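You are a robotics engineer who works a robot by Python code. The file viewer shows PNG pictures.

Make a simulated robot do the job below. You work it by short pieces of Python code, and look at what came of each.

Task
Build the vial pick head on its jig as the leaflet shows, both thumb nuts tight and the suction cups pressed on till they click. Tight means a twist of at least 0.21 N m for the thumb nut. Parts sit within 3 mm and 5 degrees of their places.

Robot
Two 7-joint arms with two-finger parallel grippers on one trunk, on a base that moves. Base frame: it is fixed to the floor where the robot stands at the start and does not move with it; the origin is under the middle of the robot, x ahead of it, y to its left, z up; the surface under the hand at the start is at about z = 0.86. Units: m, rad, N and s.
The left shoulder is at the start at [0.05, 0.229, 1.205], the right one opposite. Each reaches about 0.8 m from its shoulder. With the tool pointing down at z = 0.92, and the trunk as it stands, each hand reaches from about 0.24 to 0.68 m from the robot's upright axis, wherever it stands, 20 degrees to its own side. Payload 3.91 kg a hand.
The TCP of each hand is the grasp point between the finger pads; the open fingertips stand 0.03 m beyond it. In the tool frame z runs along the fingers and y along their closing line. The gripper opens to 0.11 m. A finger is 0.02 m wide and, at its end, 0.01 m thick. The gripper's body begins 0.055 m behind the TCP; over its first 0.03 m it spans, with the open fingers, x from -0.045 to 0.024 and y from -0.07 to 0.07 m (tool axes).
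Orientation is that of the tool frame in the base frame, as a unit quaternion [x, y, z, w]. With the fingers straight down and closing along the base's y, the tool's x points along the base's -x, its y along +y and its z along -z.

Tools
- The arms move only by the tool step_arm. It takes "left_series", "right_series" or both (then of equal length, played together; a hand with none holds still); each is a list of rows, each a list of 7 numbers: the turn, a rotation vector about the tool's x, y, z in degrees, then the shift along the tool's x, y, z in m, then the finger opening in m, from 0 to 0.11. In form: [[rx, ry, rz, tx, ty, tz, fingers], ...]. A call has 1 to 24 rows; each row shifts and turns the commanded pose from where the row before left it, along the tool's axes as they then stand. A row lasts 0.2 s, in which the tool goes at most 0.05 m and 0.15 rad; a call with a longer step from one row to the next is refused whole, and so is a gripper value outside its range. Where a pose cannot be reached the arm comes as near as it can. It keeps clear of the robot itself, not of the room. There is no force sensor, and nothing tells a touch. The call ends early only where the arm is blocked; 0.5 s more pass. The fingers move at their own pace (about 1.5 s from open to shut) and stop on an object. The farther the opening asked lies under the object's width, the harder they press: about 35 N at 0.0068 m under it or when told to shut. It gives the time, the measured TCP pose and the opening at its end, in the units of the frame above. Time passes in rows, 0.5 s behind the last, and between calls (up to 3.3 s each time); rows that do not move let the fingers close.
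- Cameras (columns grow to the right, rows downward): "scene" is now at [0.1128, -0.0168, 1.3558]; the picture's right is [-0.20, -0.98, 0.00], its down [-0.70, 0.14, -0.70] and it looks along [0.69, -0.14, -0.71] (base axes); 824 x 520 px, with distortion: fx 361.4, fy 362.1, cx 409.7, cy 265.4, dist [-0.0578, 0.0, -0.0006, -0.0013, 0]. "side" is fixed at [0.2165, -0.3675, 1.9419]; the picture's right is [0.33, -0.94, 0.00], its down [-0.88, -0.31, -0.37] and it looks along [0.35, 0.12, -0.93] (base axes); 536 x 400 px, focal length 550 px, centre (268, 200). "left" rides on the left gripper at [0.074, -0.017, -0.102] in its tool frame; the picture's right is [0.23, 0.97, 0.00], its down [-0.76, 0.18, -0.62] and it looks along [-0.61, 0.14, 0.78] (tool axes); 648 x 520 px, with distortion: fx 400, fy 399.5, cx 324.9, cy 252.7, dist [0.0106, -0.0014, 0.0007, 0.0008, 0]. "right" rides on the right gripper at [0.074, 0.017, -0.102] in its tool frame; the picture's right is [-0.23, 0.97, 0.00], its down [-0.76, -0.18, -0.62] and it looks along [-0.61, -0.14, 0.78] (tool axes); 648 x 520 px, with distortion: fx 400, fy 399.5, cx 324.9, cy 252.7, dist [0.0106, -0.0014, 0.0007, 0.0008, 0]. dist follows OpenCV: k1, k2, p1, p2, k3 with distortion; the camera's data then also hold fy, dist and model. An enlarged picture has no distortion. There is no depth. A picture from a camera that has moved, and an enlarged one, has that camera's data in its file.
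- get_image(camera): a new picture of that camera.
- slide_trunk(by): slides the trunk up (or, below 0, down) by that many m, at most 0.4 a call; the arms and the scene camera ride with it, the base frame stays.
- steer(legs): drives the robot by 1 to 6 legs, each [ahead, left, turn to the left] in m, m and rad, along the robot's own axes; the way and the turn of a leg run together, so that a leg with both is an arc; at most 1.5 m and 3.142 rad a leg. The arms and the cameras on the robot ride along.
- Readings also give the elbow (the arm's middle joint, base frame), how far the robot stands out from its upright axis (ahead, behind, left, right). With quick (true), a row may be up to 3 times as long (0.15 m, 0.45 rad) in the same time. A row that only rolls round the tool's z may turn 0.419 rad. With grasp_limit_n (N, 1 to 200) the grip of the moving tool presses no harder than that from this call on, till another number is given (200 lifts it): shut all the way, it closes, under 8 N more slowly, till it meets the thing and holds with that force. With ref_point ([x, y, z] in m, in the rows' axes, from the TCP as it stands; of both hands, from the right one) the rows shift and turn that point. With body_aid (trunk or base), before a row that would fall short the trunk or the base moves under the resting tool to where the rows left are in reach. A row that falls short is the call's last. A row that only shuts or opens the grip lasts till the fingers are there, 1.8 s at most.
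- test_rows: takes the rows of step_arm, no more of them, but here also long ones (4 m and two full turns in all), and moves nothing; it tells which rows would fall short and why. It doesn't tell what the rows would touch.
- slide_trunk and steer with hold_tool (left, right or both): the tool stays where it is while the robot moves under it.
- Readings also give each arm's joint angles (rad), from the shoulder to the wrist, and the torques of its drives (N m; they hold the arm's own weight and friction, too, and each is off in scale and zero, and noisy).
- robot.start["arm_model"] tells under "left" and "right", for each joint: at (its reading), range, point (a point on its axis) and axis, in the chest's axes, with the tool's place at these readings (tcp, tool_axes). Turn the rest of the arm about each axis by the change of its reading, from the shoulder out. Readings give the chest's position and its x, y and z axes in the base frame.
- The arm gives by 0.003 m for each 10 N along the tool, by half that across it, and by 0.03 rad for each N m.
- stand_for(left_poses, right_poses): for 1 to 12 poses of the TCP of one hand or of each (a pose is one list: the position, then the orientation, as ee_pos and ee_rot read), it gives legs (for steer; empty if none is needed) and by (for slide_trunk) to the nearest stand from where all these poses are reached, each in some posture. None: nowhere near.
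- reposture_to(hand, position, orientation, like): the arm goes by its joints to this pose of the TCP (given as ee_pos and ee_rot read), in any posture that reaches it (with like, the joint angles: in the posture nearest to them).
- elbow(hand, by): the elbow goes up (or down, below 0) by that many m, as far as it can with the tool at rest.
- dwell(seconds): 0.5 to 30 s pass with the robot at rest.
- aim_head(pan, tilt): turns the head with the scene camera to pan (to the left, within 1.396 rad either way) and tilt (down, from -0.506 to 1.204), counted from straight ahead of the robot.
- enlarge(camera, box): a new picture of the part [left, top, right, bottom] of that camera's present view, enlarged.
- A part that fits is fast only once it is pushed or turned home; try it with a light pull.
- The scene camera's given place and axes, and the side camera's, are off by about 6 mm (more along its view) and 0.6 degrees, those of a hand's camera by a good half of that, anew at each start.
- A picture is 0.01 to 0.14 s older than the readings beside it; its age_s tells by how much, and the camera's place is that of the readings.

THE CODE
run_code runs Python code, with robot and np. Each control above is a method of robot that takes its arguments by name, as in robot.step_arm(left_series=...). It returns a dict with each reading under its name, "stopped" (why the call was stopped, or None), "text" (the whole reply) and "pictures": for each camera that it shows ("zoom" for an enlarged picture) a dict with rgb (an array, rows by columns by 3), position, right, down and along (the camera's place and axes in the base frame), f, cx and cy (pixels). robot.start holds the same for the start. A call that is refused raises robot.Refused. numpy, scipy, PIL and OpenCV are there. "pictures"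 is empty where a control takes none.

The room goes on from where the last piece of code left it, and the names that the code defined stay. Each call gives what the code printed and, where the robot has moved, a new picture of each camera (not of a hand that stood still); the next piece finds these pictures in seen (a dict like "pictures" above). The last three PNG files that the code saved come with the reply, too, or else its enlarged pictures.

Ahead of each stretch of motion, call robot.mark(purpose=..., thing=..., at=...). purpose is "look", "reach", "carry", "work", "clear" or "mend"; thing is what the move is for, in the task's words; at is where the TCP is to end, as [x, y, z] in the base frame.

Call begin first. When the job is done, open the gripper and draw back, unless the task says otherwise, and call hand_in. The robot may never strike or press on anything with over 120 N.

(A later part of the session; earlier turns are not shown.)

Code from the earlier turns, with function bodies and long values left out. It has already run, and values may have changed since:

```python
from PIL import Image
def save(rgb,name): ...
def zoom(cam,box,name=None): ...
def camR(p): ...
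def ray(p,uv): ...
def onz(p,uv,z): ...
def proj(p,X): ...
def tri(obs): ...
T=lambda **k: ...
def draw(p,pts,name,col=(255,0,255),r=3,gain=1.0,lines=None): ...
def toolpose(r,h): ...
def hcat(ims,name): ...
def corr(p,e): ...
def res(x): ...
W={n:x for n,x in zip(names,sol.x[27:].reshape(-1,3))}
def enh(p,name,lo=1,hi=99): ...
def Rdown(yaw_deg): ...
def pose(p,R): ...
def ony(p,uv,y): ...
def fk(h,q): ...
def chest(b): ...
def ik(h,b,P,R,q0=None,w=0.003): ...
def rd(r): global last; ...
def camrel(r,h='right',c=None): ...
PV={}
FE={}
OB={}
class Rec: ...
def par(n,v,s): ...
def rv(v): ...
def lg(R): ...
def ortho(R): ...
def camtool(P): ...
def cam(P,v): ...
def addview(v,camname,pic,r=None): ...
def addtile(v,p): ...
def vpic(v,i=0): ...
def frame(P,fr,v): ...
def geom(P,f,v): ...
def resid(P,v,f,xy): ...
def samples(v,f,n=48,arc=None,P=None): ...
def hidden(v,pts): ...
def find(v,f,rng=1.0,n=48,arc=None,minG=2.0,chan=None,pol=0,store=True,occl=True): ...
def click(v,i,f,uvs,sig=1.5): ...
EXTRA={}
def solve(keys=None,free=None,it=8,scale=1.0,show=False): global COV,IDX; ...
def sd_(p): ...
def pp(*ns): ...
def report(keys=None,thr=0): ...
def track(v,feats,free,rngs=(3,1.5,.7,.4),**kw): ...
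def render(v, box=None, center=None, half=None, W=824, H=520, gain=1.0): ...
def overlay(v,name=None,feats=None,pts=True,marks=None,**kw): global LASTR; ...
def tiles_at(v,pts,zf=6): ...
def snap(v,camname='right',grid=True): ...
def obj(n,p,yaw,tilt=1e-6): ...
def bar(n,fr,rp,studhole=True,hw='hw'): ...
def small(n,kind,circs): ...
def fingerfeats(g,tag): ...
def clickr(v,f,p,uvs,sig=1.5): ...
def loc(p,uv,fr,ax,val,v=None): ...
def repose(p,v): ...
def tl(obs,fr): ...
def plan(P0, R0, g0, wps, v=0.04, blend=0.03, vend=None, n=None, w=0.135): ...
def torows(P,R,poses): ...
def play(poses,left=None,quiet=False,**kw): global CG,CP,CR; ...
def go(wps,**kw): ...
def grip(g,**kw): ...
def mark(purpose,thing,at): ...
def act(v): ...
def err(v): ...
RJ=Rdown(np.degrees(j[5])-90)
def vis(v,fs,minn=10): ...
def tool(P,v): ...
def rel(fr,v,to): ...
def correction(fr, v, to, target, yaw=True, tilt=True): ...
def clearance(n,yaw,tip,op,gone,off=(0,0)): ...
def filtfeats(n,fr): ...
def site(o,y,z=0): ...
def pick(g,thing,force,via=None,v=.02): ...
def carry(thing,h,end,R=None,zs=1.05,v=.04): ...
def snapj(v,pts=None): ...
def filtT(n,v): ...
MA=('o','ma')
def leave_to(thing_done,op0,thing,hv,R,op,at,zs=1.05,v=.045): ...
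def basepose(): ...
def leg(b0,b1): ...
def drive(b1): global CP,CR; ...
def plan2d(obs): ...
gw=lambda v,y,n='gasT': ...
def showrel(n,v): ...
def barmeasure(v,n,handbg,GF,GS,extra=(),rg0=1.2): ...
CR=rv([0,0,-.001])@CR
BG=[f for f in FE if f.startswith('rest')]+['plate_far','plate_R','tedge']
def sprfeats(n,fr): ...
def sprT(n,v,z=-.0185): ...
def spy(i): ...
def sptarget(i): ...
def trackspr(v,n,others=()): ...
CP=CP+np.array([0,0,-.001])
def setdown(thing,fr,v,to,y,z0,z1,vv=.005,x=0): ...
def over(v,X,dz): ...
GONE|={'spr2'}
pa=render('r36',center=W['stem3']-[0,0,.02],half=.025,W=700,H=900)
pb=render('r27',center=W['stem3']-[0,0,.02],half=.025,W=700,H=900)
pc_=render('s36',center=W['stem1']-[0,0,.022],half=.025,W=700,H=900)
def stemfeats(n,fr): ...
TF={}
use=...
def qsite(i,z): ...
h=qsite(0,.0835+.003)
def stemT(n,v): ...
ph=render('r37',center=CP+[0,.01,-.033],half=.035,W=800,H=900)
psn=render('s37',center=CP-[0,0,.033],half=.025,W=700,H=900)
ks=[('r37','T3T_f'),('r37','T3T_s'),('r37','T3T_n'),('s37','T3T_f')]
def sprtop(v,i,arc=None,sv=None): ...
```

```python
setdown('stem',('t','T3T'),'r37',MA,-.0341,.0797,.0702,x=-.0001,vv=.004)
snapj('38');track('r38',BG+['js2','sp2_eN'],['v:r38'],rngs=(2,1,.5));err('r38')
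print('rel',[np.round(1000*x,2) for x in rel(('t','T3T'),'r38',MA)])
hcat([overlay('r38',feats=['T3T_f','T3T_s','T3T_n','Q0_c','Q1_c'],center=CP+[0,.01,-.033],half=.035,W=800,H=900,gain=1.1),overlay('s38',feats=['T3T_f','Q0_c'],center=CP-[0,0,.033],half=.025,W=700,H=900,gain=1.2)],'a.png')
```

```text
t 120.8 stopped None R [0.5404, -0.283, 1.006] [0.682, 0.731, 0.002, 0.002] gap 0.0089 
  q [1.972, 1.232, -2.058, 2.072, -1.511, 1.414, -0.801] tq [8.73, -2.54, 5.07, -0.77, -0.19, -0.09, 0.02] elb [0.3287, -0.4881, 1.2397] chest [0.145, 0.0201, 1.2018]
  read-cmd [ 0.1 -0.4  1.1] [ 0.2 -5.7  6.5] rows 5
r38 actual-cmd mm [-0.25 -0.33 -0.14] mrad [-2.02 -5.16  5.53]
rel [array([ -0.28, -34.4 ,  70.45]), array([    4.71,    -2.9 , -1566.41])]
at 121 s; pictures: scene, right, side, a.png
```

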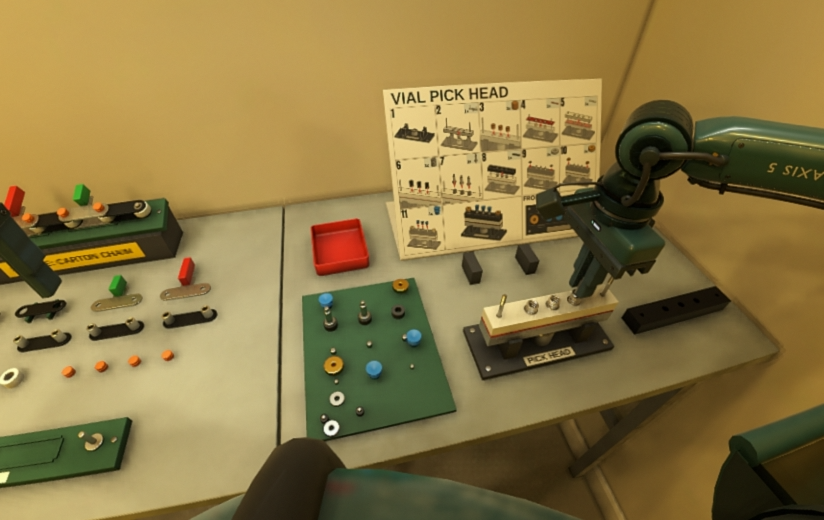

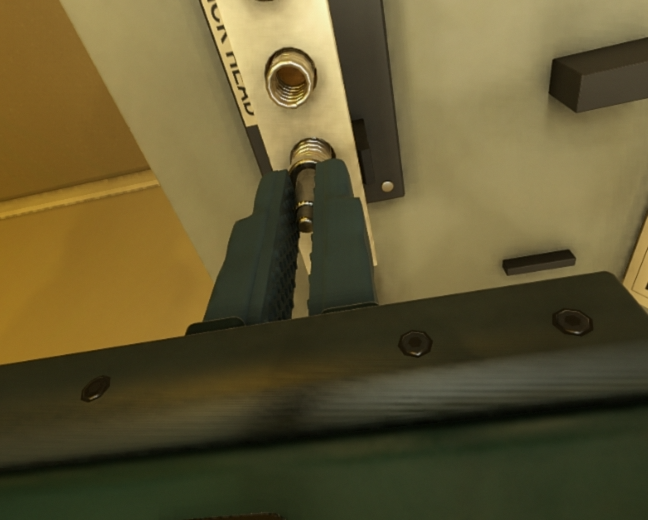

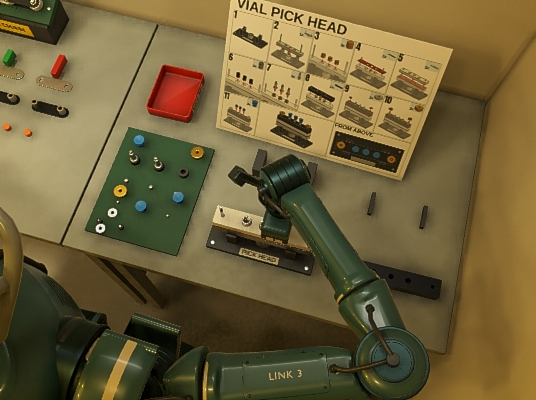

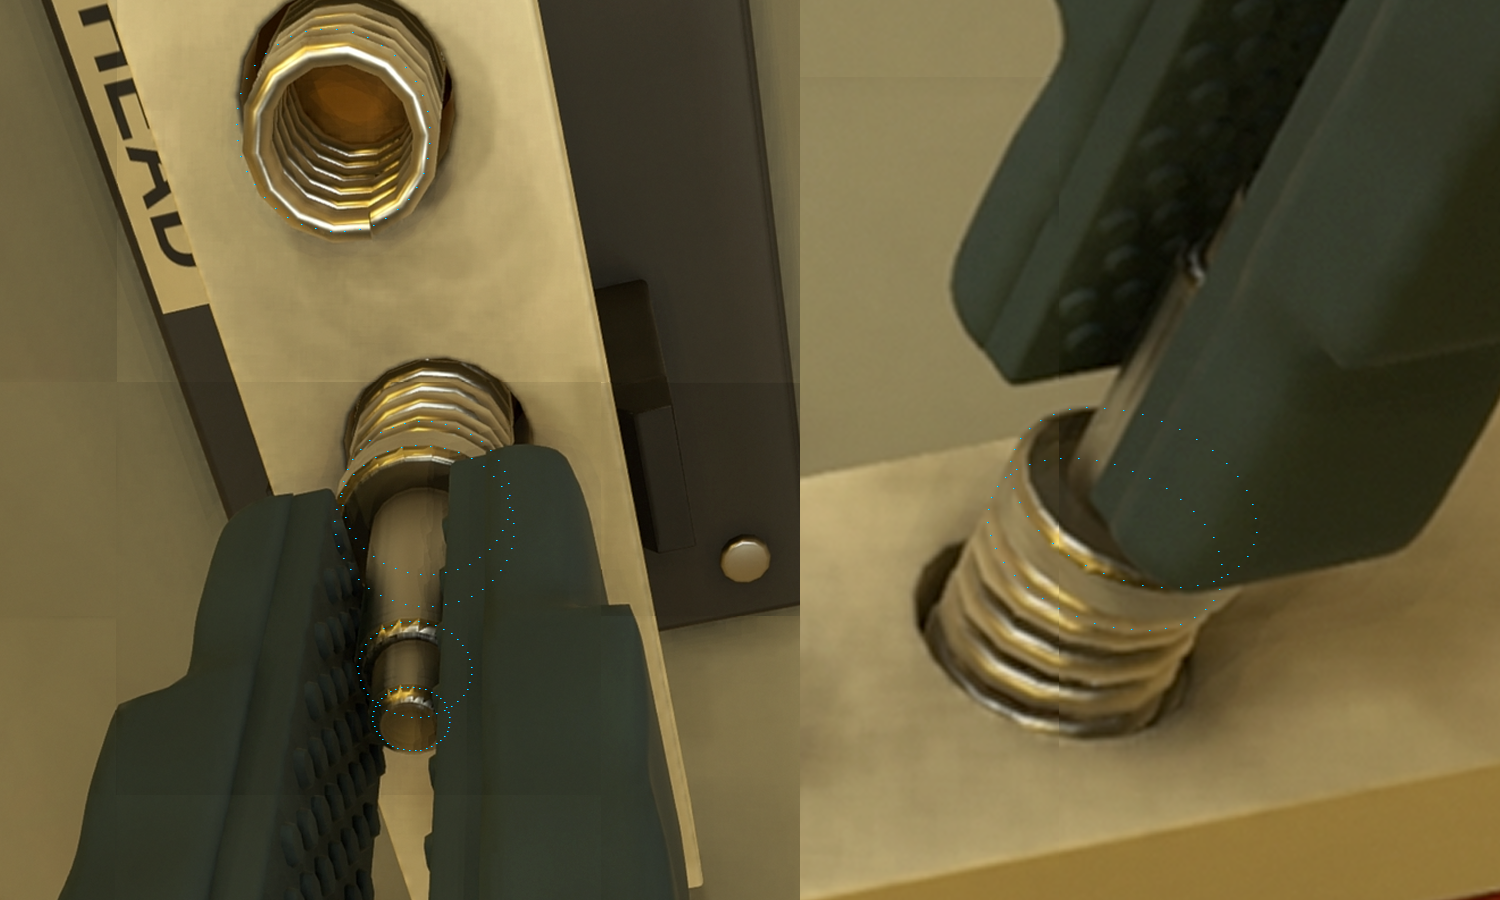

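```python
ph=render('r38',center=CP+[0,.01,-.033],half=.035,W=800,H=900)
for k in list(OB):
    if k[1][:2]=='Q1' and k[0][0]=='r':OB.pop(k)
clickr('r38','Q1_c',ph,[(243,145),(258,203),(300,232),(345,239),(405,218),(434,175),(439,125),(415,68),(275,65),(340,43)],2);solve([k for k in OB if k[1][:2]=='Q1'],['Q1'],scale=3);pp('Q1')
def leave_to(thing_done,op0,thing,hv,R,op,at,zs=1.05,v=.045,up=.025):
    mark('clear',thing_done,np.r_[CP[:2],zs]);grip(op0,quiet=True)
    mark('reach',thing,at);go([(np.r_[CP[:2],CP[2]+up],CR,op0),(np.r_[CP[:2],zs],CR,op0),(np.r_[hv[:2],zs],R,op),(hv,R,op)],blend=[.005,.035,.06],v=v)
GONE|={'stem3'}
hv=np.r_[PV['T2'][:2],.957]
leave_to('stem',.024,'stem',hv,RJ,.024,np.r_[hv[:2],.9185],zs=1.062,up=.03)
snap('r39')
def trackstem(v,n,others):
    track(v,{**TF[n],**{f:{} for f in others}},['v:'+v],rngs=(1.5,.8,.4));err(v);report([k for k in OB if k[0]==v])
trackstem('r39','T2',['cup1','cup2'])
hcat([overlay('r39',center=PV['T2'][:3]-[0,0,.02],half=.02,W=500,H=620),Image.fromarray(zoom('scene',[510,250,630,325])['rgb'])],'a.png')
```

```text
Q1 [ 1.07 -0.46 33.72  0.    0.    0.  ] +- [0.06 0.07 0.12 0.   0.   0.  ]
t 124.4 stopped None R [0.6171, 0.0166, 0.9568] [0.682, 0.731, 0.002, 0.002] gap 0.024 
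  q [1.705, 0.229, -1.939, 1.503, -1.415, 1.246, -0.379] tq [14.57, 1.3, 5.08, -1.11, -0.18, -0.09, -0.07] elb [0.5071, -0.2507, 1.2388] chest [0.1453, 0.0201, 1.2054]
  read-cmd [ 0.5  0.3 -0.2] [ 0.2 -5.7  6.5] rows 12
r39 actual-cmd mm [-1.04  0.39 -0.04] mrad [-1.21 -4.54  5.89]
r39/T2_n n48 1.5 in60%; r39/T2_s n25 1.5 in60%; r39/T2_f n29 1.2 in62%; r39/cup1 n48 0.2 in100%;
at 124 s; pictures: scene, right, side, a.png
```

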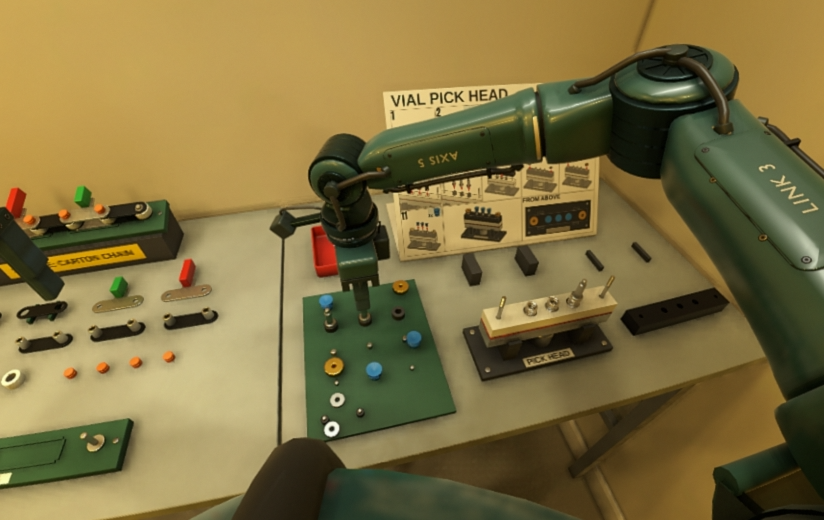

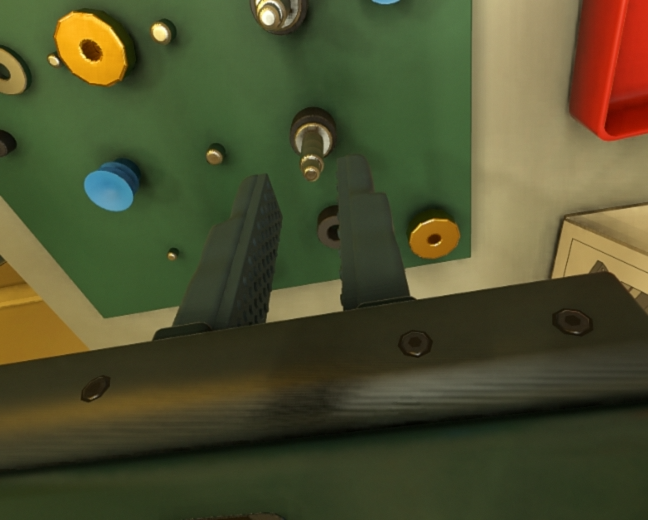

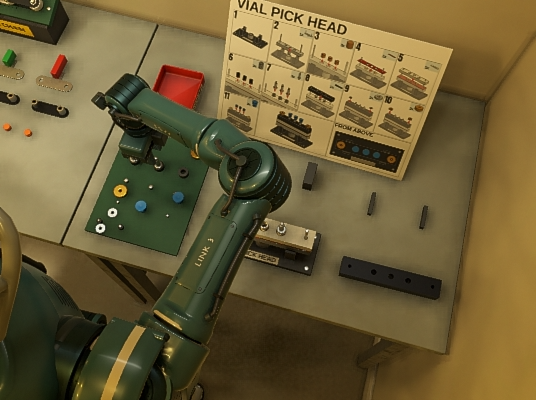

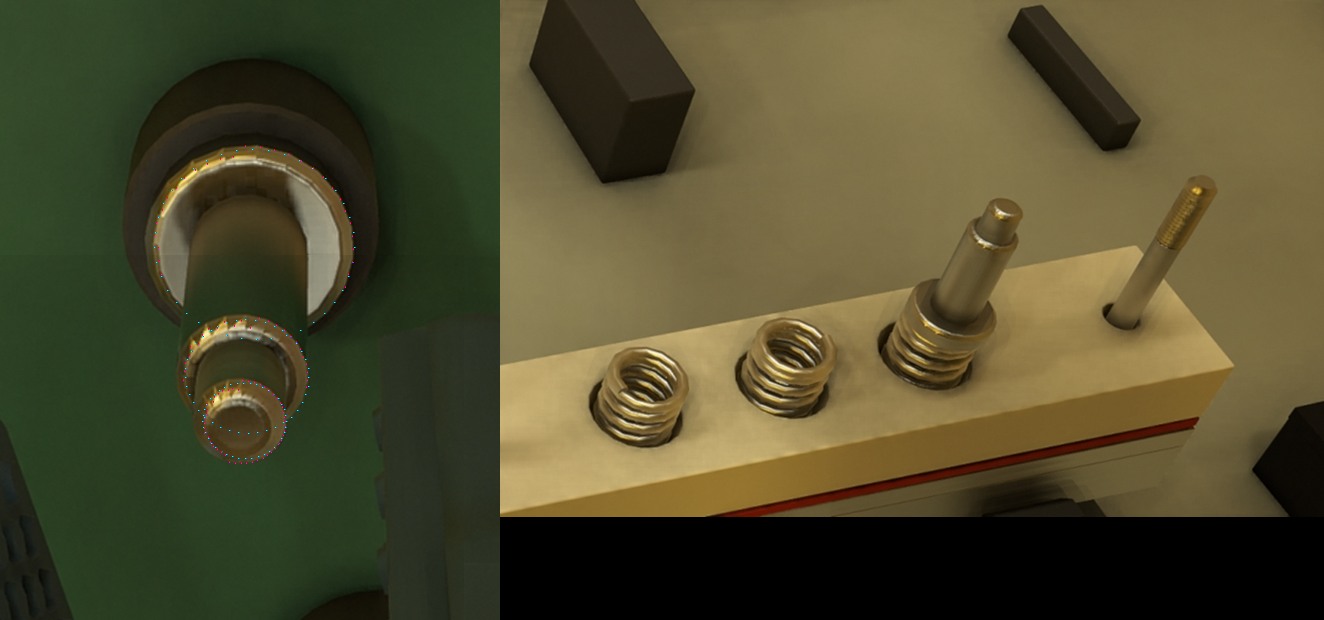

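```python
pick(over('r39',PV['T2'][:3],.003),'stem',12)
assert .006<last['right_finger_gap']<.011
h=site('ma',-.0002,.0815+.0050)+[.0004,0,0]
carry('stem',h,h-[0,0,.0115],zs=1.075)
def stemT(n,v,init):
    par(n,[0,0,-.0045,0,0,0],[.001,.0001,.002,.002,.006,1e-6]);PV[n][:]=init;stemfeats(n,('t',n));ks=set()
    FE[n+'_e']=('circle',('t',n),lambda P:(0,0,-.0435,.0045))
    hcat([overlay('r'+v,feats=[n+'_f',n+'_s',n+'_n','Q0_c','Q1_c','Q2_c'],center=CP+[0,.01,-.033],half=.035,W=800,H=900,gain=1.1),overlay('s'+v,feats=[n+'_f',n+'_e','Q1_c','Q2_c'],center=CP-[0,0,.033],half=.025,W=700,H=900,gain=1.2)],'a.png')
snapj('40')
track('r40',BG+['js2','sp2_eN'],['v:r40'],rngs=(2,1,.5));err('r40');report([k for k in OB if k[0] in('r40','s40')],1.2)
stemT('T2T','40',PV['T3T'])
print('rel',[np.round(1000*x,2) for x in rel(('t','T2T'),'r40',MA)])
```

```text
t 126.8 stopped None R [0.6172, 0.016, 0.9192] [0.682, 0.731, 0.002, 0.002] gap 0.0088 
  q [1.635, 0.211, -1.974, 1.47, -1.468, 1.192, -0.379] tq [14.88, 0.71, 4.97, -1.09, -0.15, -0.02, 0.0] elb [0.5109, -0.2429, 1.2192] chest [0.1453, 0.0201, 1.2054]
  read-cmd [ 0.4 -0.2  0.6] [ 0.2 -5.7  6.5] rows 1
t 130.0 stopped None R [0.5373, -0.2495, 1.0154] [0.682, 0.731, 0.002, 0.002] gap 0.0088 
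  q [1.923, 1.157, -1.99, 2.105, -1.503, 1.419, -0.691] tq [9.28, -2.75, 4.89, -0.57, -0.14, -0.04, -0.01] elb [0.3478, -0.4794, 1.2473] chest [0.1447, 0.0204, 1.2071]
  read-cmd [-1.3 -0.4  0.2] [ 0.2 -5.7  6.5] rows 14
r40 actual-cmd mm [-1.05 -0.48 -0.87] mrad [-1.56 -5.75  5.29]

rel [array([-0.57, -0.94, 79.94]), array([    5.52,    -3.05, -1566.65])]
at 130 s; pictures: scene, right, side, a.png
```

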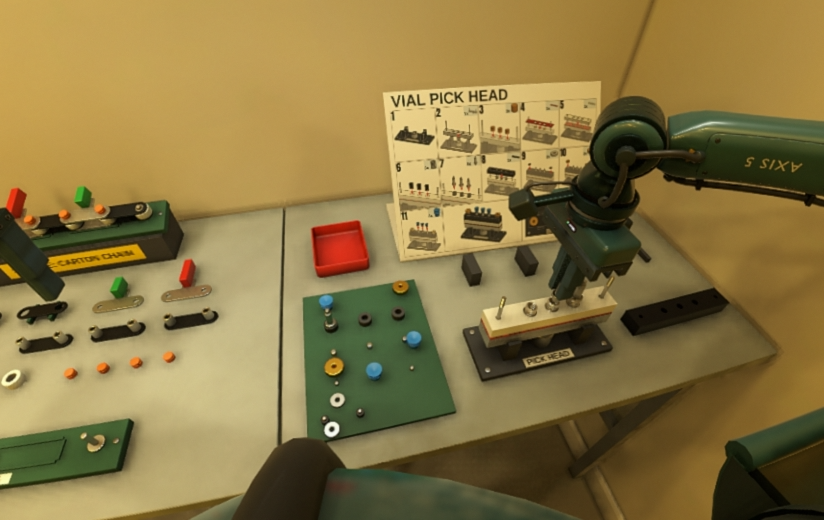

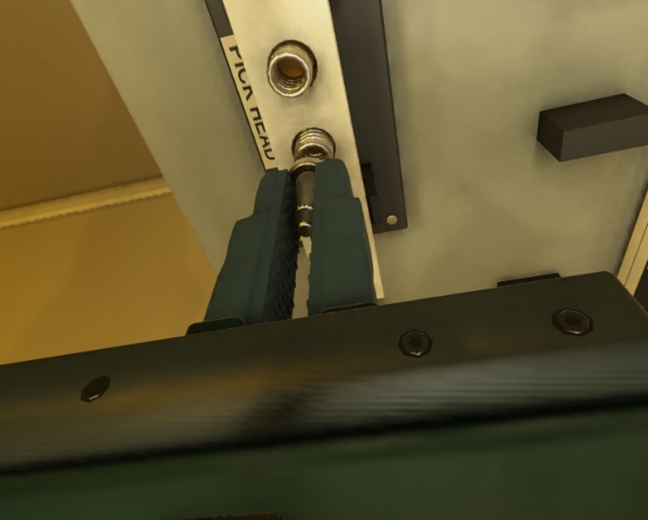

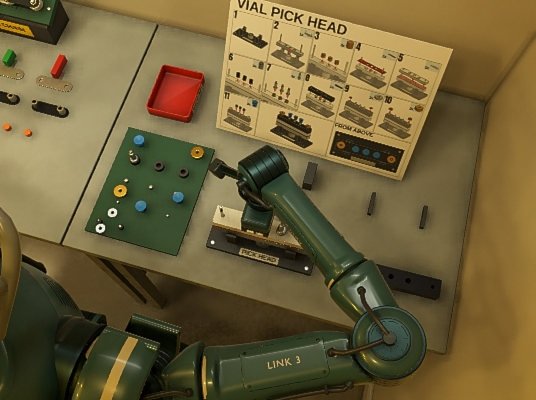

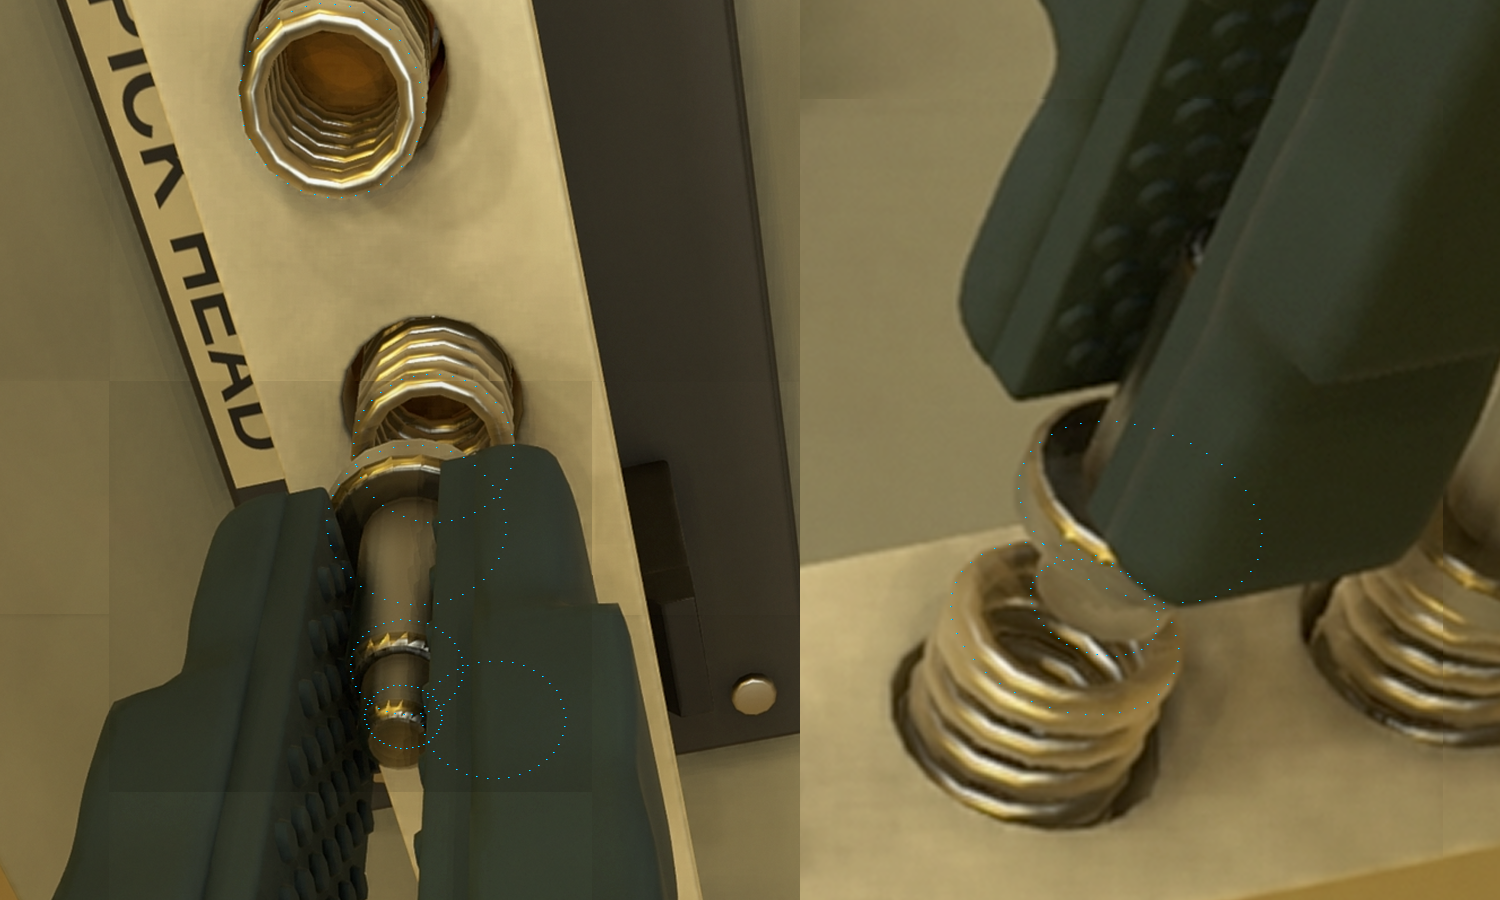

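```python
def stemclick(n,v,f,s,t,sf):
    ph=render('r'+v,center=CP+[0,.01,-.033],half=.035,W=800,H=900);psn=render('s'+v,center=CP-[0,0,.033],half=.025,W=700,H=900)
    clickr('r'+v,n+'_f',ph,f,1.5);clickr('r'+v,n+'_s',ph,s,1.5);clickr('r'+v,n+'_n',ph,t,1.5);ks=[('r'+v,n+'_f'),('r'+v,n+'_s'),('r'+v,n+'_n')]
    if sf:clickr('s'+v,n+'_f',psn,sf,2);ks.append(('s'+v,n+'_f'))
    solve(ks,[n],scale=10);solve(ks,[n],scale=3);pp(n);report(ks)
    print('rel',np.round(1000*rel(('t',n),'r'+v,MA)[0],2),'spigot end',np.round(1000*(lambda p,R:frame(PV,MA,None)[1].T@(p+R@[0,0,-.044]-site('ma',0)))(*frame(PV,('t',n),'r'+v)),2));return ph
ph=stemclick('T2T','40',[(413,454),(375,461),(338,492)],[(400,632),(365,648)],[(398,700),(398,768),(369,722)],[(232,455),(255,518),(305,560),(292,400)])
clickr('r40','Q2_c',ph,[(241,95),(255,160),(330,196),(400,168),(427,100),(400,28),(335,5),(265,38)],2);solve([k for k in OB if k[1][:2]=='Q2'],['Q2'],scale=3);pp('Q2')
setdown('stem',('t','T2T'),'r40',MA,-.0002,.0805,.0700,x=.0005,vv=.004)
snapj('41');track('r41',BG+['js2','sp2_eN'],['v:r41'],rngs=(2,1,.5));err('r41')
print('rel',[np.round(1000*x,2) for x in rel(('t','T2T'),'r41',MA)])
hcat([overlay('r41',feats=['T2T_f','T2T_s','T2T_n','Q1_c','Q2_c'],center=CP+[0,.01,-.033],half=.035,W=800,H=900,gain=1.1),overlay('s41',feats=['T2T_f','Q1_c'],center=CP-[0,0,.033],half=.025,W=700,H=900,gain=1.2)],'a.png')
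```

```text
T2T [ 0.23  0.11 -3.17 -0.58  2.43  0.  ] +- [0.13 0.07 0.19 1.88 3.39 0.  ]
r40/T2T_f n3 0.5 in100%; r40/T2T_s n2 0.4 in100%; r40/T2T_n n3 0.5 in100%; s40/T2T_f n4 0.3 in100%; 
rel [-0.54 -0.87 82.47] spigot end [-0.32 -0.85 38.47]
Q2 [ 0.36 33.7  33.96  0.    0.    0.  ] +- [0.07 0.07 0.13 0.   0.   0.  ]
t 131.4 stopped None R [0.5375, -0.2496, 1.0016] [0.682, 0.731, 0.002, 0.002] gap 0.0089 
  q [1.895, 1.15, -2.0, 2.101, -1.529, 1.391, -0.686] tq [8.97, -1.56, 4.7, -0.39, -0.21, -0.08, 0.01] elb [0.3525, -0.4773, 1.2438] chest [0.1448, 0.0204, 1.2071]
  read-cmd [-1.3 -1.  -0.8] [ 0.2 -5.7  6.5] rows 6
r41 actual-cmd mm [-0.51 -0.32 -0.32] mrad [-1.88 -5.45  5.41]
rel [array([ 0.19, -0.31, 70.28]), array([    3.88,    -3.55, -1566.53])]
at 131 s; pictures: scene, right, side, a.png
```

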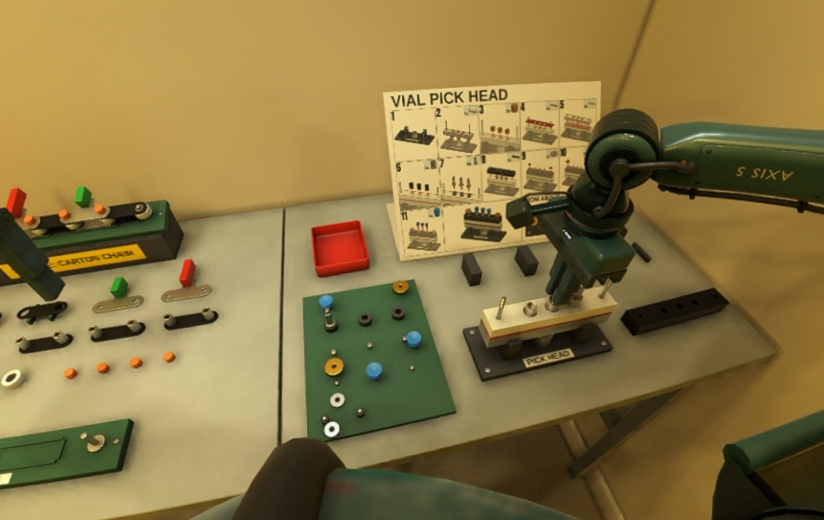

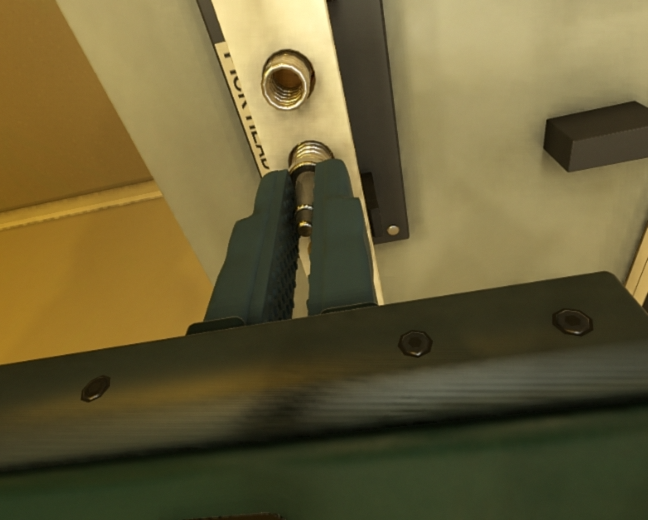

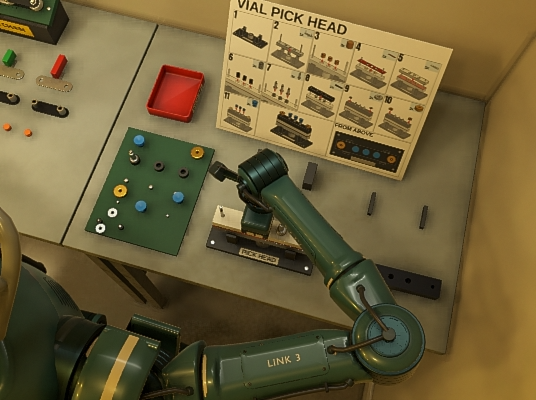

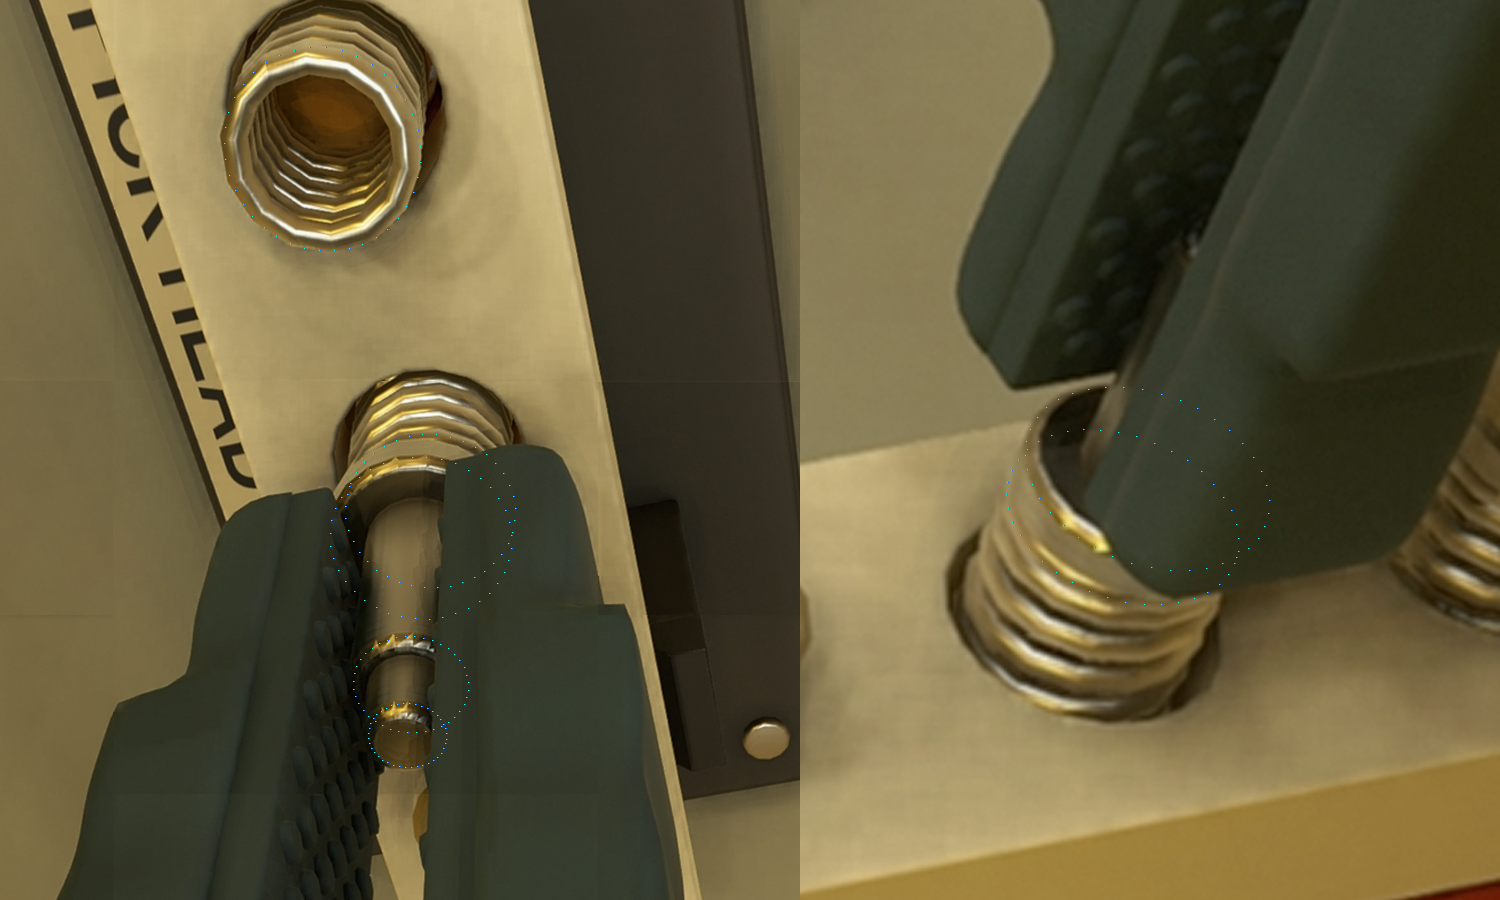

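```python
GONE|={'stem2'}
hv=np.r_[PV['T1'][:2],.957]
leave_to('stem',.022,'stem',hv,RJ,.021,np.r_[hv[:2],.9195],zs=1.062,up=.03)
snap('r42');trackstem('r42','T1',['cup1','cup3'])
hcat([overlay('r42',box=0),Image.fromarray(zoom('scene',[510,250,630,325])['rgb'])],'b.png')
assert np.linalg.norm(tool(PV,'r42')[0]-CP)<.003
pick(over('r42',PV['T1'][:3],.004),'stem',12)
assert .006<last['right_finger_gap']<.011
h=site('ma',.0338,.0815+.0050)+[.0002,0,0]
carry('stem',h,h-[0,0,.0115],zs=1.08)
snapj('43')
track('r43',BG+['js2','sp2_eN','ma_tipL'],['v:r43'],rngs=(2,1,.5));err('r43');report([k for k in OB if k[0] in('r43','s43')],1.2)
stemT('T1T','43',[.0003,.0001,-.004,0,.003,0])
print('rel',[np.round(1000*x,2) for x in rel(('t','T1T'),'r43',MA)])
```

```text
t 135.1 stopped None R [0.6124, 0.0721, 0.9567] [0.683, 0.731, 0.004, -0.001] gap 0.0218 
  q [1.684, 0.068, -1.923, 1.367, -1.382, 1.257, -0.354] tq [14.9, 0.39, 4.95, -1.74, -0.15, -0.09, -0.06] elb [0.5125, -0.1979, 1.2337] chest [0.1445, 0.02, 1.2059]
  read-cmd [-0.6  0.8 -0.3] [ 7.2 -4.   5. ] rows 13
r42 actual-cmd mm [-1.2   0.58  0.04] mrad [ 6.37 -4.49  5.65]
r42/T1_n n48 1.8 in56%; r42/T1_s n25 0.9 in64%; r42/T1_f n29 2.1 in41%; r42/cup1 n35 0.2 in100%; r42/cup3 n48 0.5 in100%; 
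t 137.2 stopped None R [0.6129, 0.0709, 0.9195] [0.683, 0.731, 0.002, 0.0] gap 0.0089 
  q [1.618, 0.051, -1.96, 1.333, -1.428, 1.204, -0.356] tq [14.93, 0.75, 4.74, -1.08, -0.14, 0.01, -0.03] elb [0.5109, -0.1941, 1.2119] chest [0.1446, 0.02, 1.2059]
  read-cmd [-0.3 -0.1 -0. ] [ 2.9 -2.7  5. ] rows 1
t 140.7 stopped None R [0.5357, -0.2161, 1.015] [0.683, 0.731, 0.002, 0.0] gap 0.0088 
  q [1.894, 1.066, -1.957, 2.121, -1.491, 1.403, -0.586] tq [9.73, -0.77, 4.83, -0.45, -0.2, -0.05, -0.03] elb [0.3732, -0.4671, 1.2536] chest [0.144, 0.0217, 1.207]
  read-cmd [-0.6 -1.  -0.2] [ 2.9 -2.7  5. ] rows 15
r43 actual-cmd mm [-0.74 -0.83 -0.45] mrad [ 2.87 -2.72  4.84]

rel [array([-0.48, 32.72, 82.05]), array([    6.74,     2.2 , -1567.1 ])]
at 141 s; pictures: scene, right, side, b.png, a.png
```

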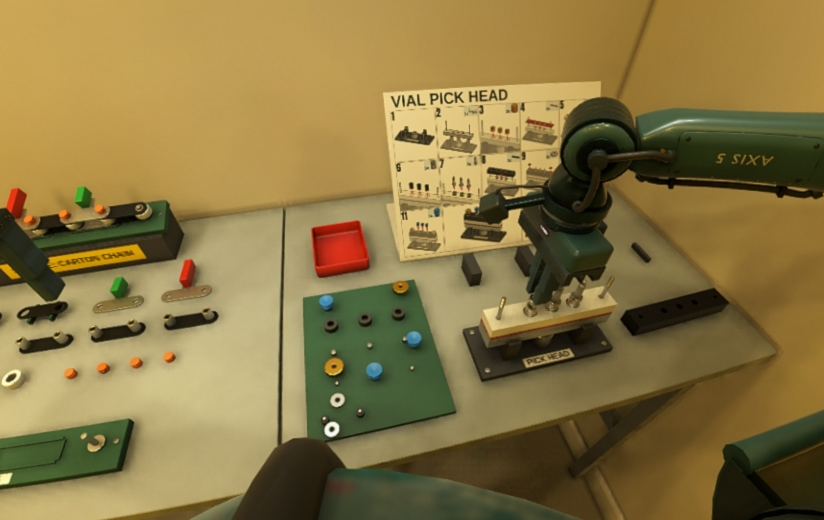

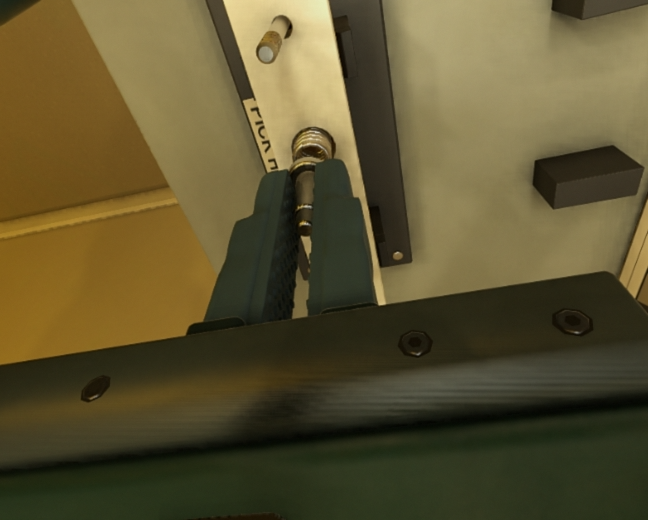

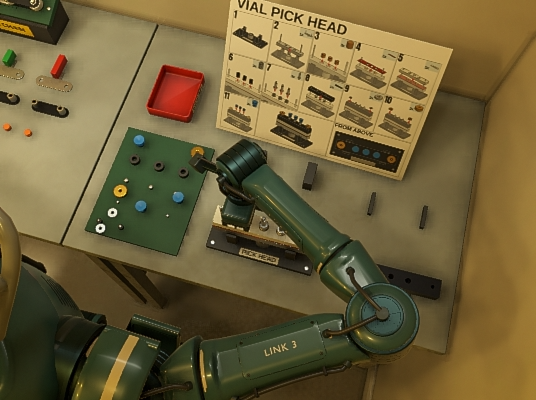

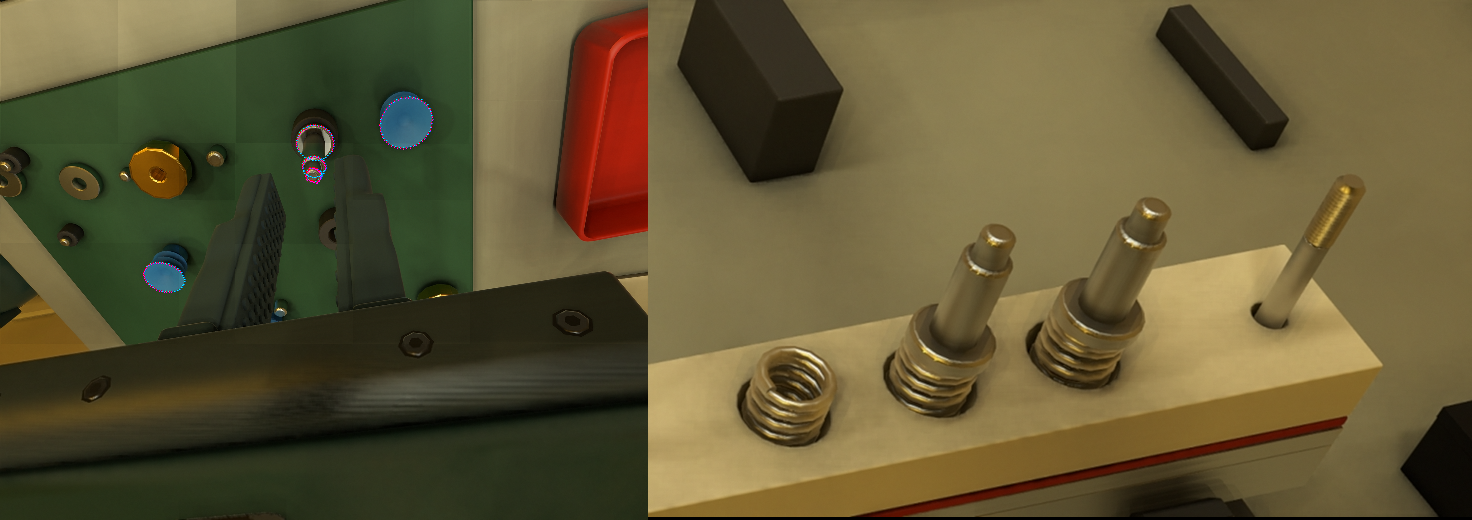

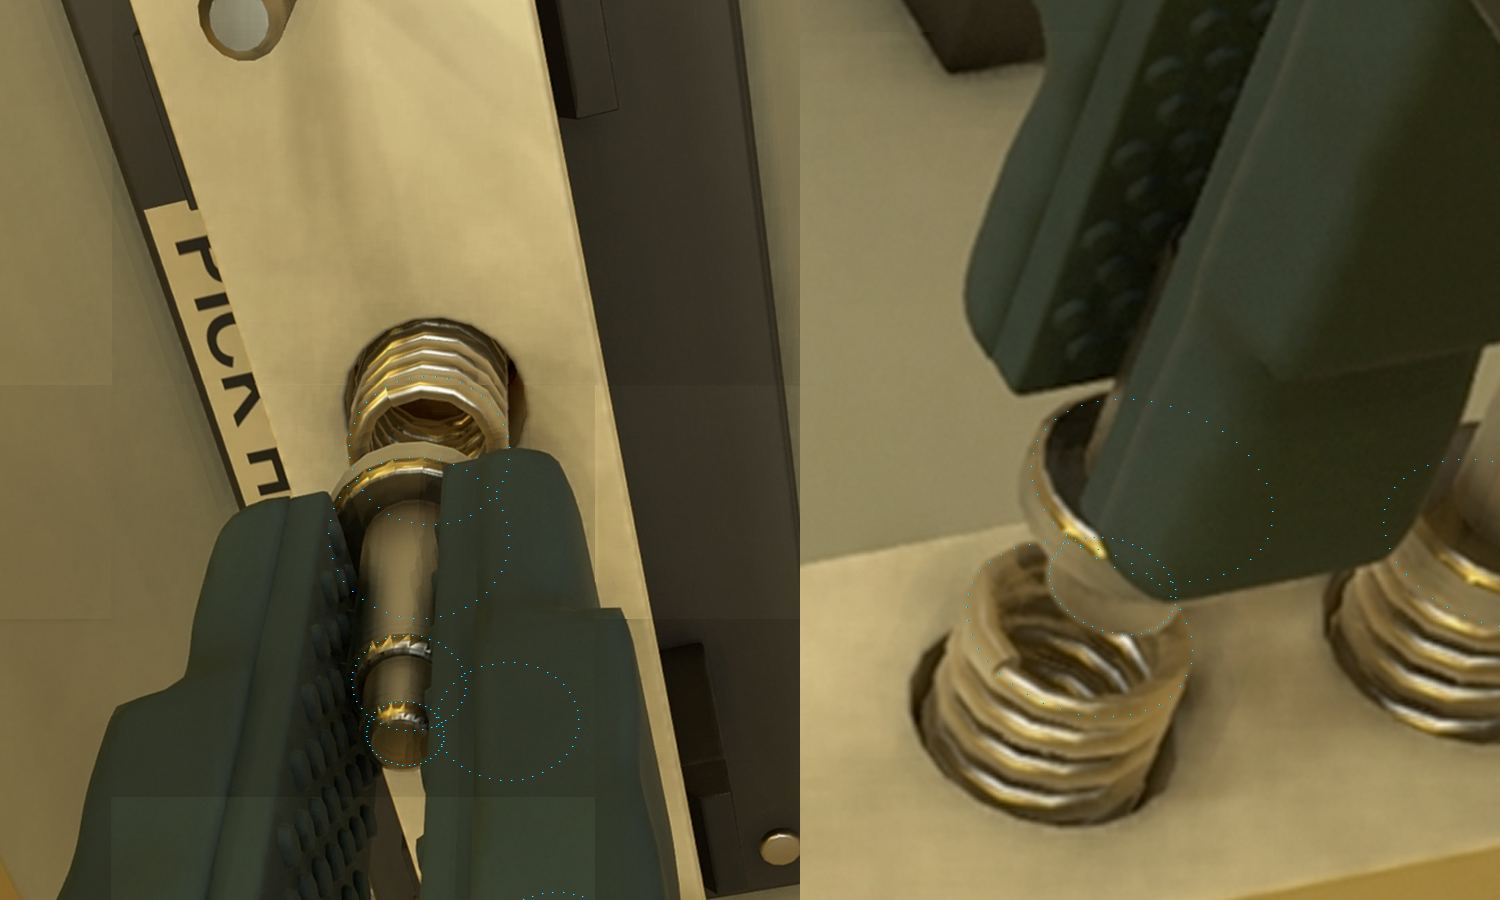

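```python
ph=stemclick('T1T','43',[(415,458),(377,465),(340,495)],[(402,634),(367,650)],[(400,702),(402,769),(371,724)],[(232,450),(250,508),(298,553),(295,397)])
setdown('stem',('t','T1T'),'r43',MA,.0339,.0805,.0700,x=.0003,vv=.004)
snapj('44');track('r44',BG+['js2','sp2_eN','ma_tipL'],['v:r44'],rngs=(2,1,.5));err('r44')
print('rel',[np.round(1000*x,2) for x in rel(('t','T1T'),'r44',MA)])
hcat([overlay('r44',feats=['T1T_f','T1T_s','T1T_n','Q2_c'],center=CP+[0,.01,-.033],half=.035,W=800,H=900,gain=1.1),overlay('s44',feats=['T1T_f','Q2_c'],center=CP-[0,0,.033],half=.025,W=700,H=900,gain=1.2)],'a.png')
t_=PV['top'];Rt_=Rdown(np.degrees(t_[5])-90);gt=np.r_[t_[:2],t_[2]-.017+.03];print(gt)
q=np.array(last['right_joint angles']);Bc=(0.1445,0.0205,2.0)
for p,R,g in plan(CP,CR,.03,[(np.r_[CP[:2],1.06],CR,.03),(np.r_[gt[:2],1.06],Rt_,.055),(gt,Rt_,.055)],blend=[.03,.06]):
    q,e,el=ik('right',Bc,p,R,q);print(np.round(p,3),np.round(q,2),round(e,4),np.round(el,3))
```

```text
T1T [ 0.15  0.13 -3.46 -0.22  1.63  0.  ] +- [0.13 0.07 0.19 1.88 3.37 0.  ]
r43/T1T_f n3 0.1 in100%; r43/T1T_s n2 0.3 in100%; r43/T1T_n n3 0.4 in100%; s43/T1T_f n4 0.1 in100%; 
rel [-0.45 32.87 82.58] spigot end [-0.33 33.06 38.58]
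t 142.0 stopped None R [0.5362, -0.2165, 1.0024] [0.682, 0.731, 0.001, 0.0] gap 0.0088 
  q [1.895, 1.056, -2.002, 2.117, -1.51, 1.363, -0.583] tq [9.79, -0.87, 5.23, -0.5, -0.2, -0.06, -0.01] elb [0.3743, -0.462, 1.2528] chest [0.1443, 0.0209, 1.2064]
  read-cmd [-0.2 -1.9 -0. ] [ 1.5 -1.4  6.5] rows 6
r44 actual-cmd mm [-0.3  -1.21 -0.26] mrad [ 2.18 -2.46  5.04]
rel [array([ 0.09, 33.03, 70.05]), array([    4.72,     1.01, -1566.91])]
[ 0.5466 -0.5102  0.8988]
[ 0.536 -0.215  1.018] [ 1.93  1.06 -1.98  2.12 -1.47  1.4  -0.58] 0.0 [ 0.372 -0.462  1.257]
[ 0.537 -0.222  1.052] [ 2.    1.08 -1.94  2.11 -1.4   1.48 -0.62] 0.0 [ 0.363 -0.466  1.266]
[ 0.538 -0.259  1.06 ] [ 2.02  1.18 -1.94  2.08 -1.4   1.53 -0.74] 0.0 [ 0.336 -0.482  1.258]
[ 0.539 -0.299  1.06 ] [ 2.04  1.28 -1.95  2.04 -1.42  1.57 -0.87] 0.0 [ 0.311 -0.495  1.246]
[ 0.541 -0.339  1.06 ] [ 2.05  1.36 -1.95  1.99 -1.45  1.61 -1.  ] 0.0 [ 0.289 -0.503  1.236]
[ 0.542 -0.379  1.06 ] [ 2.06  1.43 -1.96  1.92 -1.48  1.64 -1.13] 0.0 [ 0.272 -0.509  1.228]
[ 0.543 -0.418  1.06 ] [ 2.06  1.48 -1.95  1.83 -1.5   1.66 -1.27] 0.0 [ 0.259 -0.512  1.221]
[ 0.545 -0.458  1.06 ] [ 2.07  1.5  -1.95  1.73 -1.52  1.68 -1.4 ] 0.0 [ 0.251 -0.513  1.217]
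[ 0.546 -0.494  1.046] [ 2.05  1.52 -1.97  1.62 -1.54  1.64 -1.53] 0.0 [ 0.247 -0.514  1.214]
[ 0.547 -0.51   1.01 ] [ 1.99  1.53 -2.02  1.58 -1.55  1.54 -1.58] 0.0 [ 0.246 -0.514  1.21 ]
[ 0.547 -0.51   0.97 ] [ 1.92  1.51 -2.08  1.56 -1.55  1.41 -1.58] 0.0 [ 0.25  -0.514  1.208]
[ 0.547 -0.51   0.931] [ 1.84  1.48 -2.13  1.54 -1.54  1.28 -1.58] 0.0 [ 0.258 -0.512  1.207]
[ 0.547 -0.51   0.907] [ 1.79  1.46 -2.16  1.51 -1.52  1.2  -1.59] 0.0 [ 0.266 -0.511  1.206]
[ 0.547 -0.51   0.899] [ 1.77  1.45 -2.17  1.5  -1.51  1.17 -1.59] 0.0 [ 0.269 -0.51   1.205]
at 142 s; pictures: scene, right, side, a.png
```

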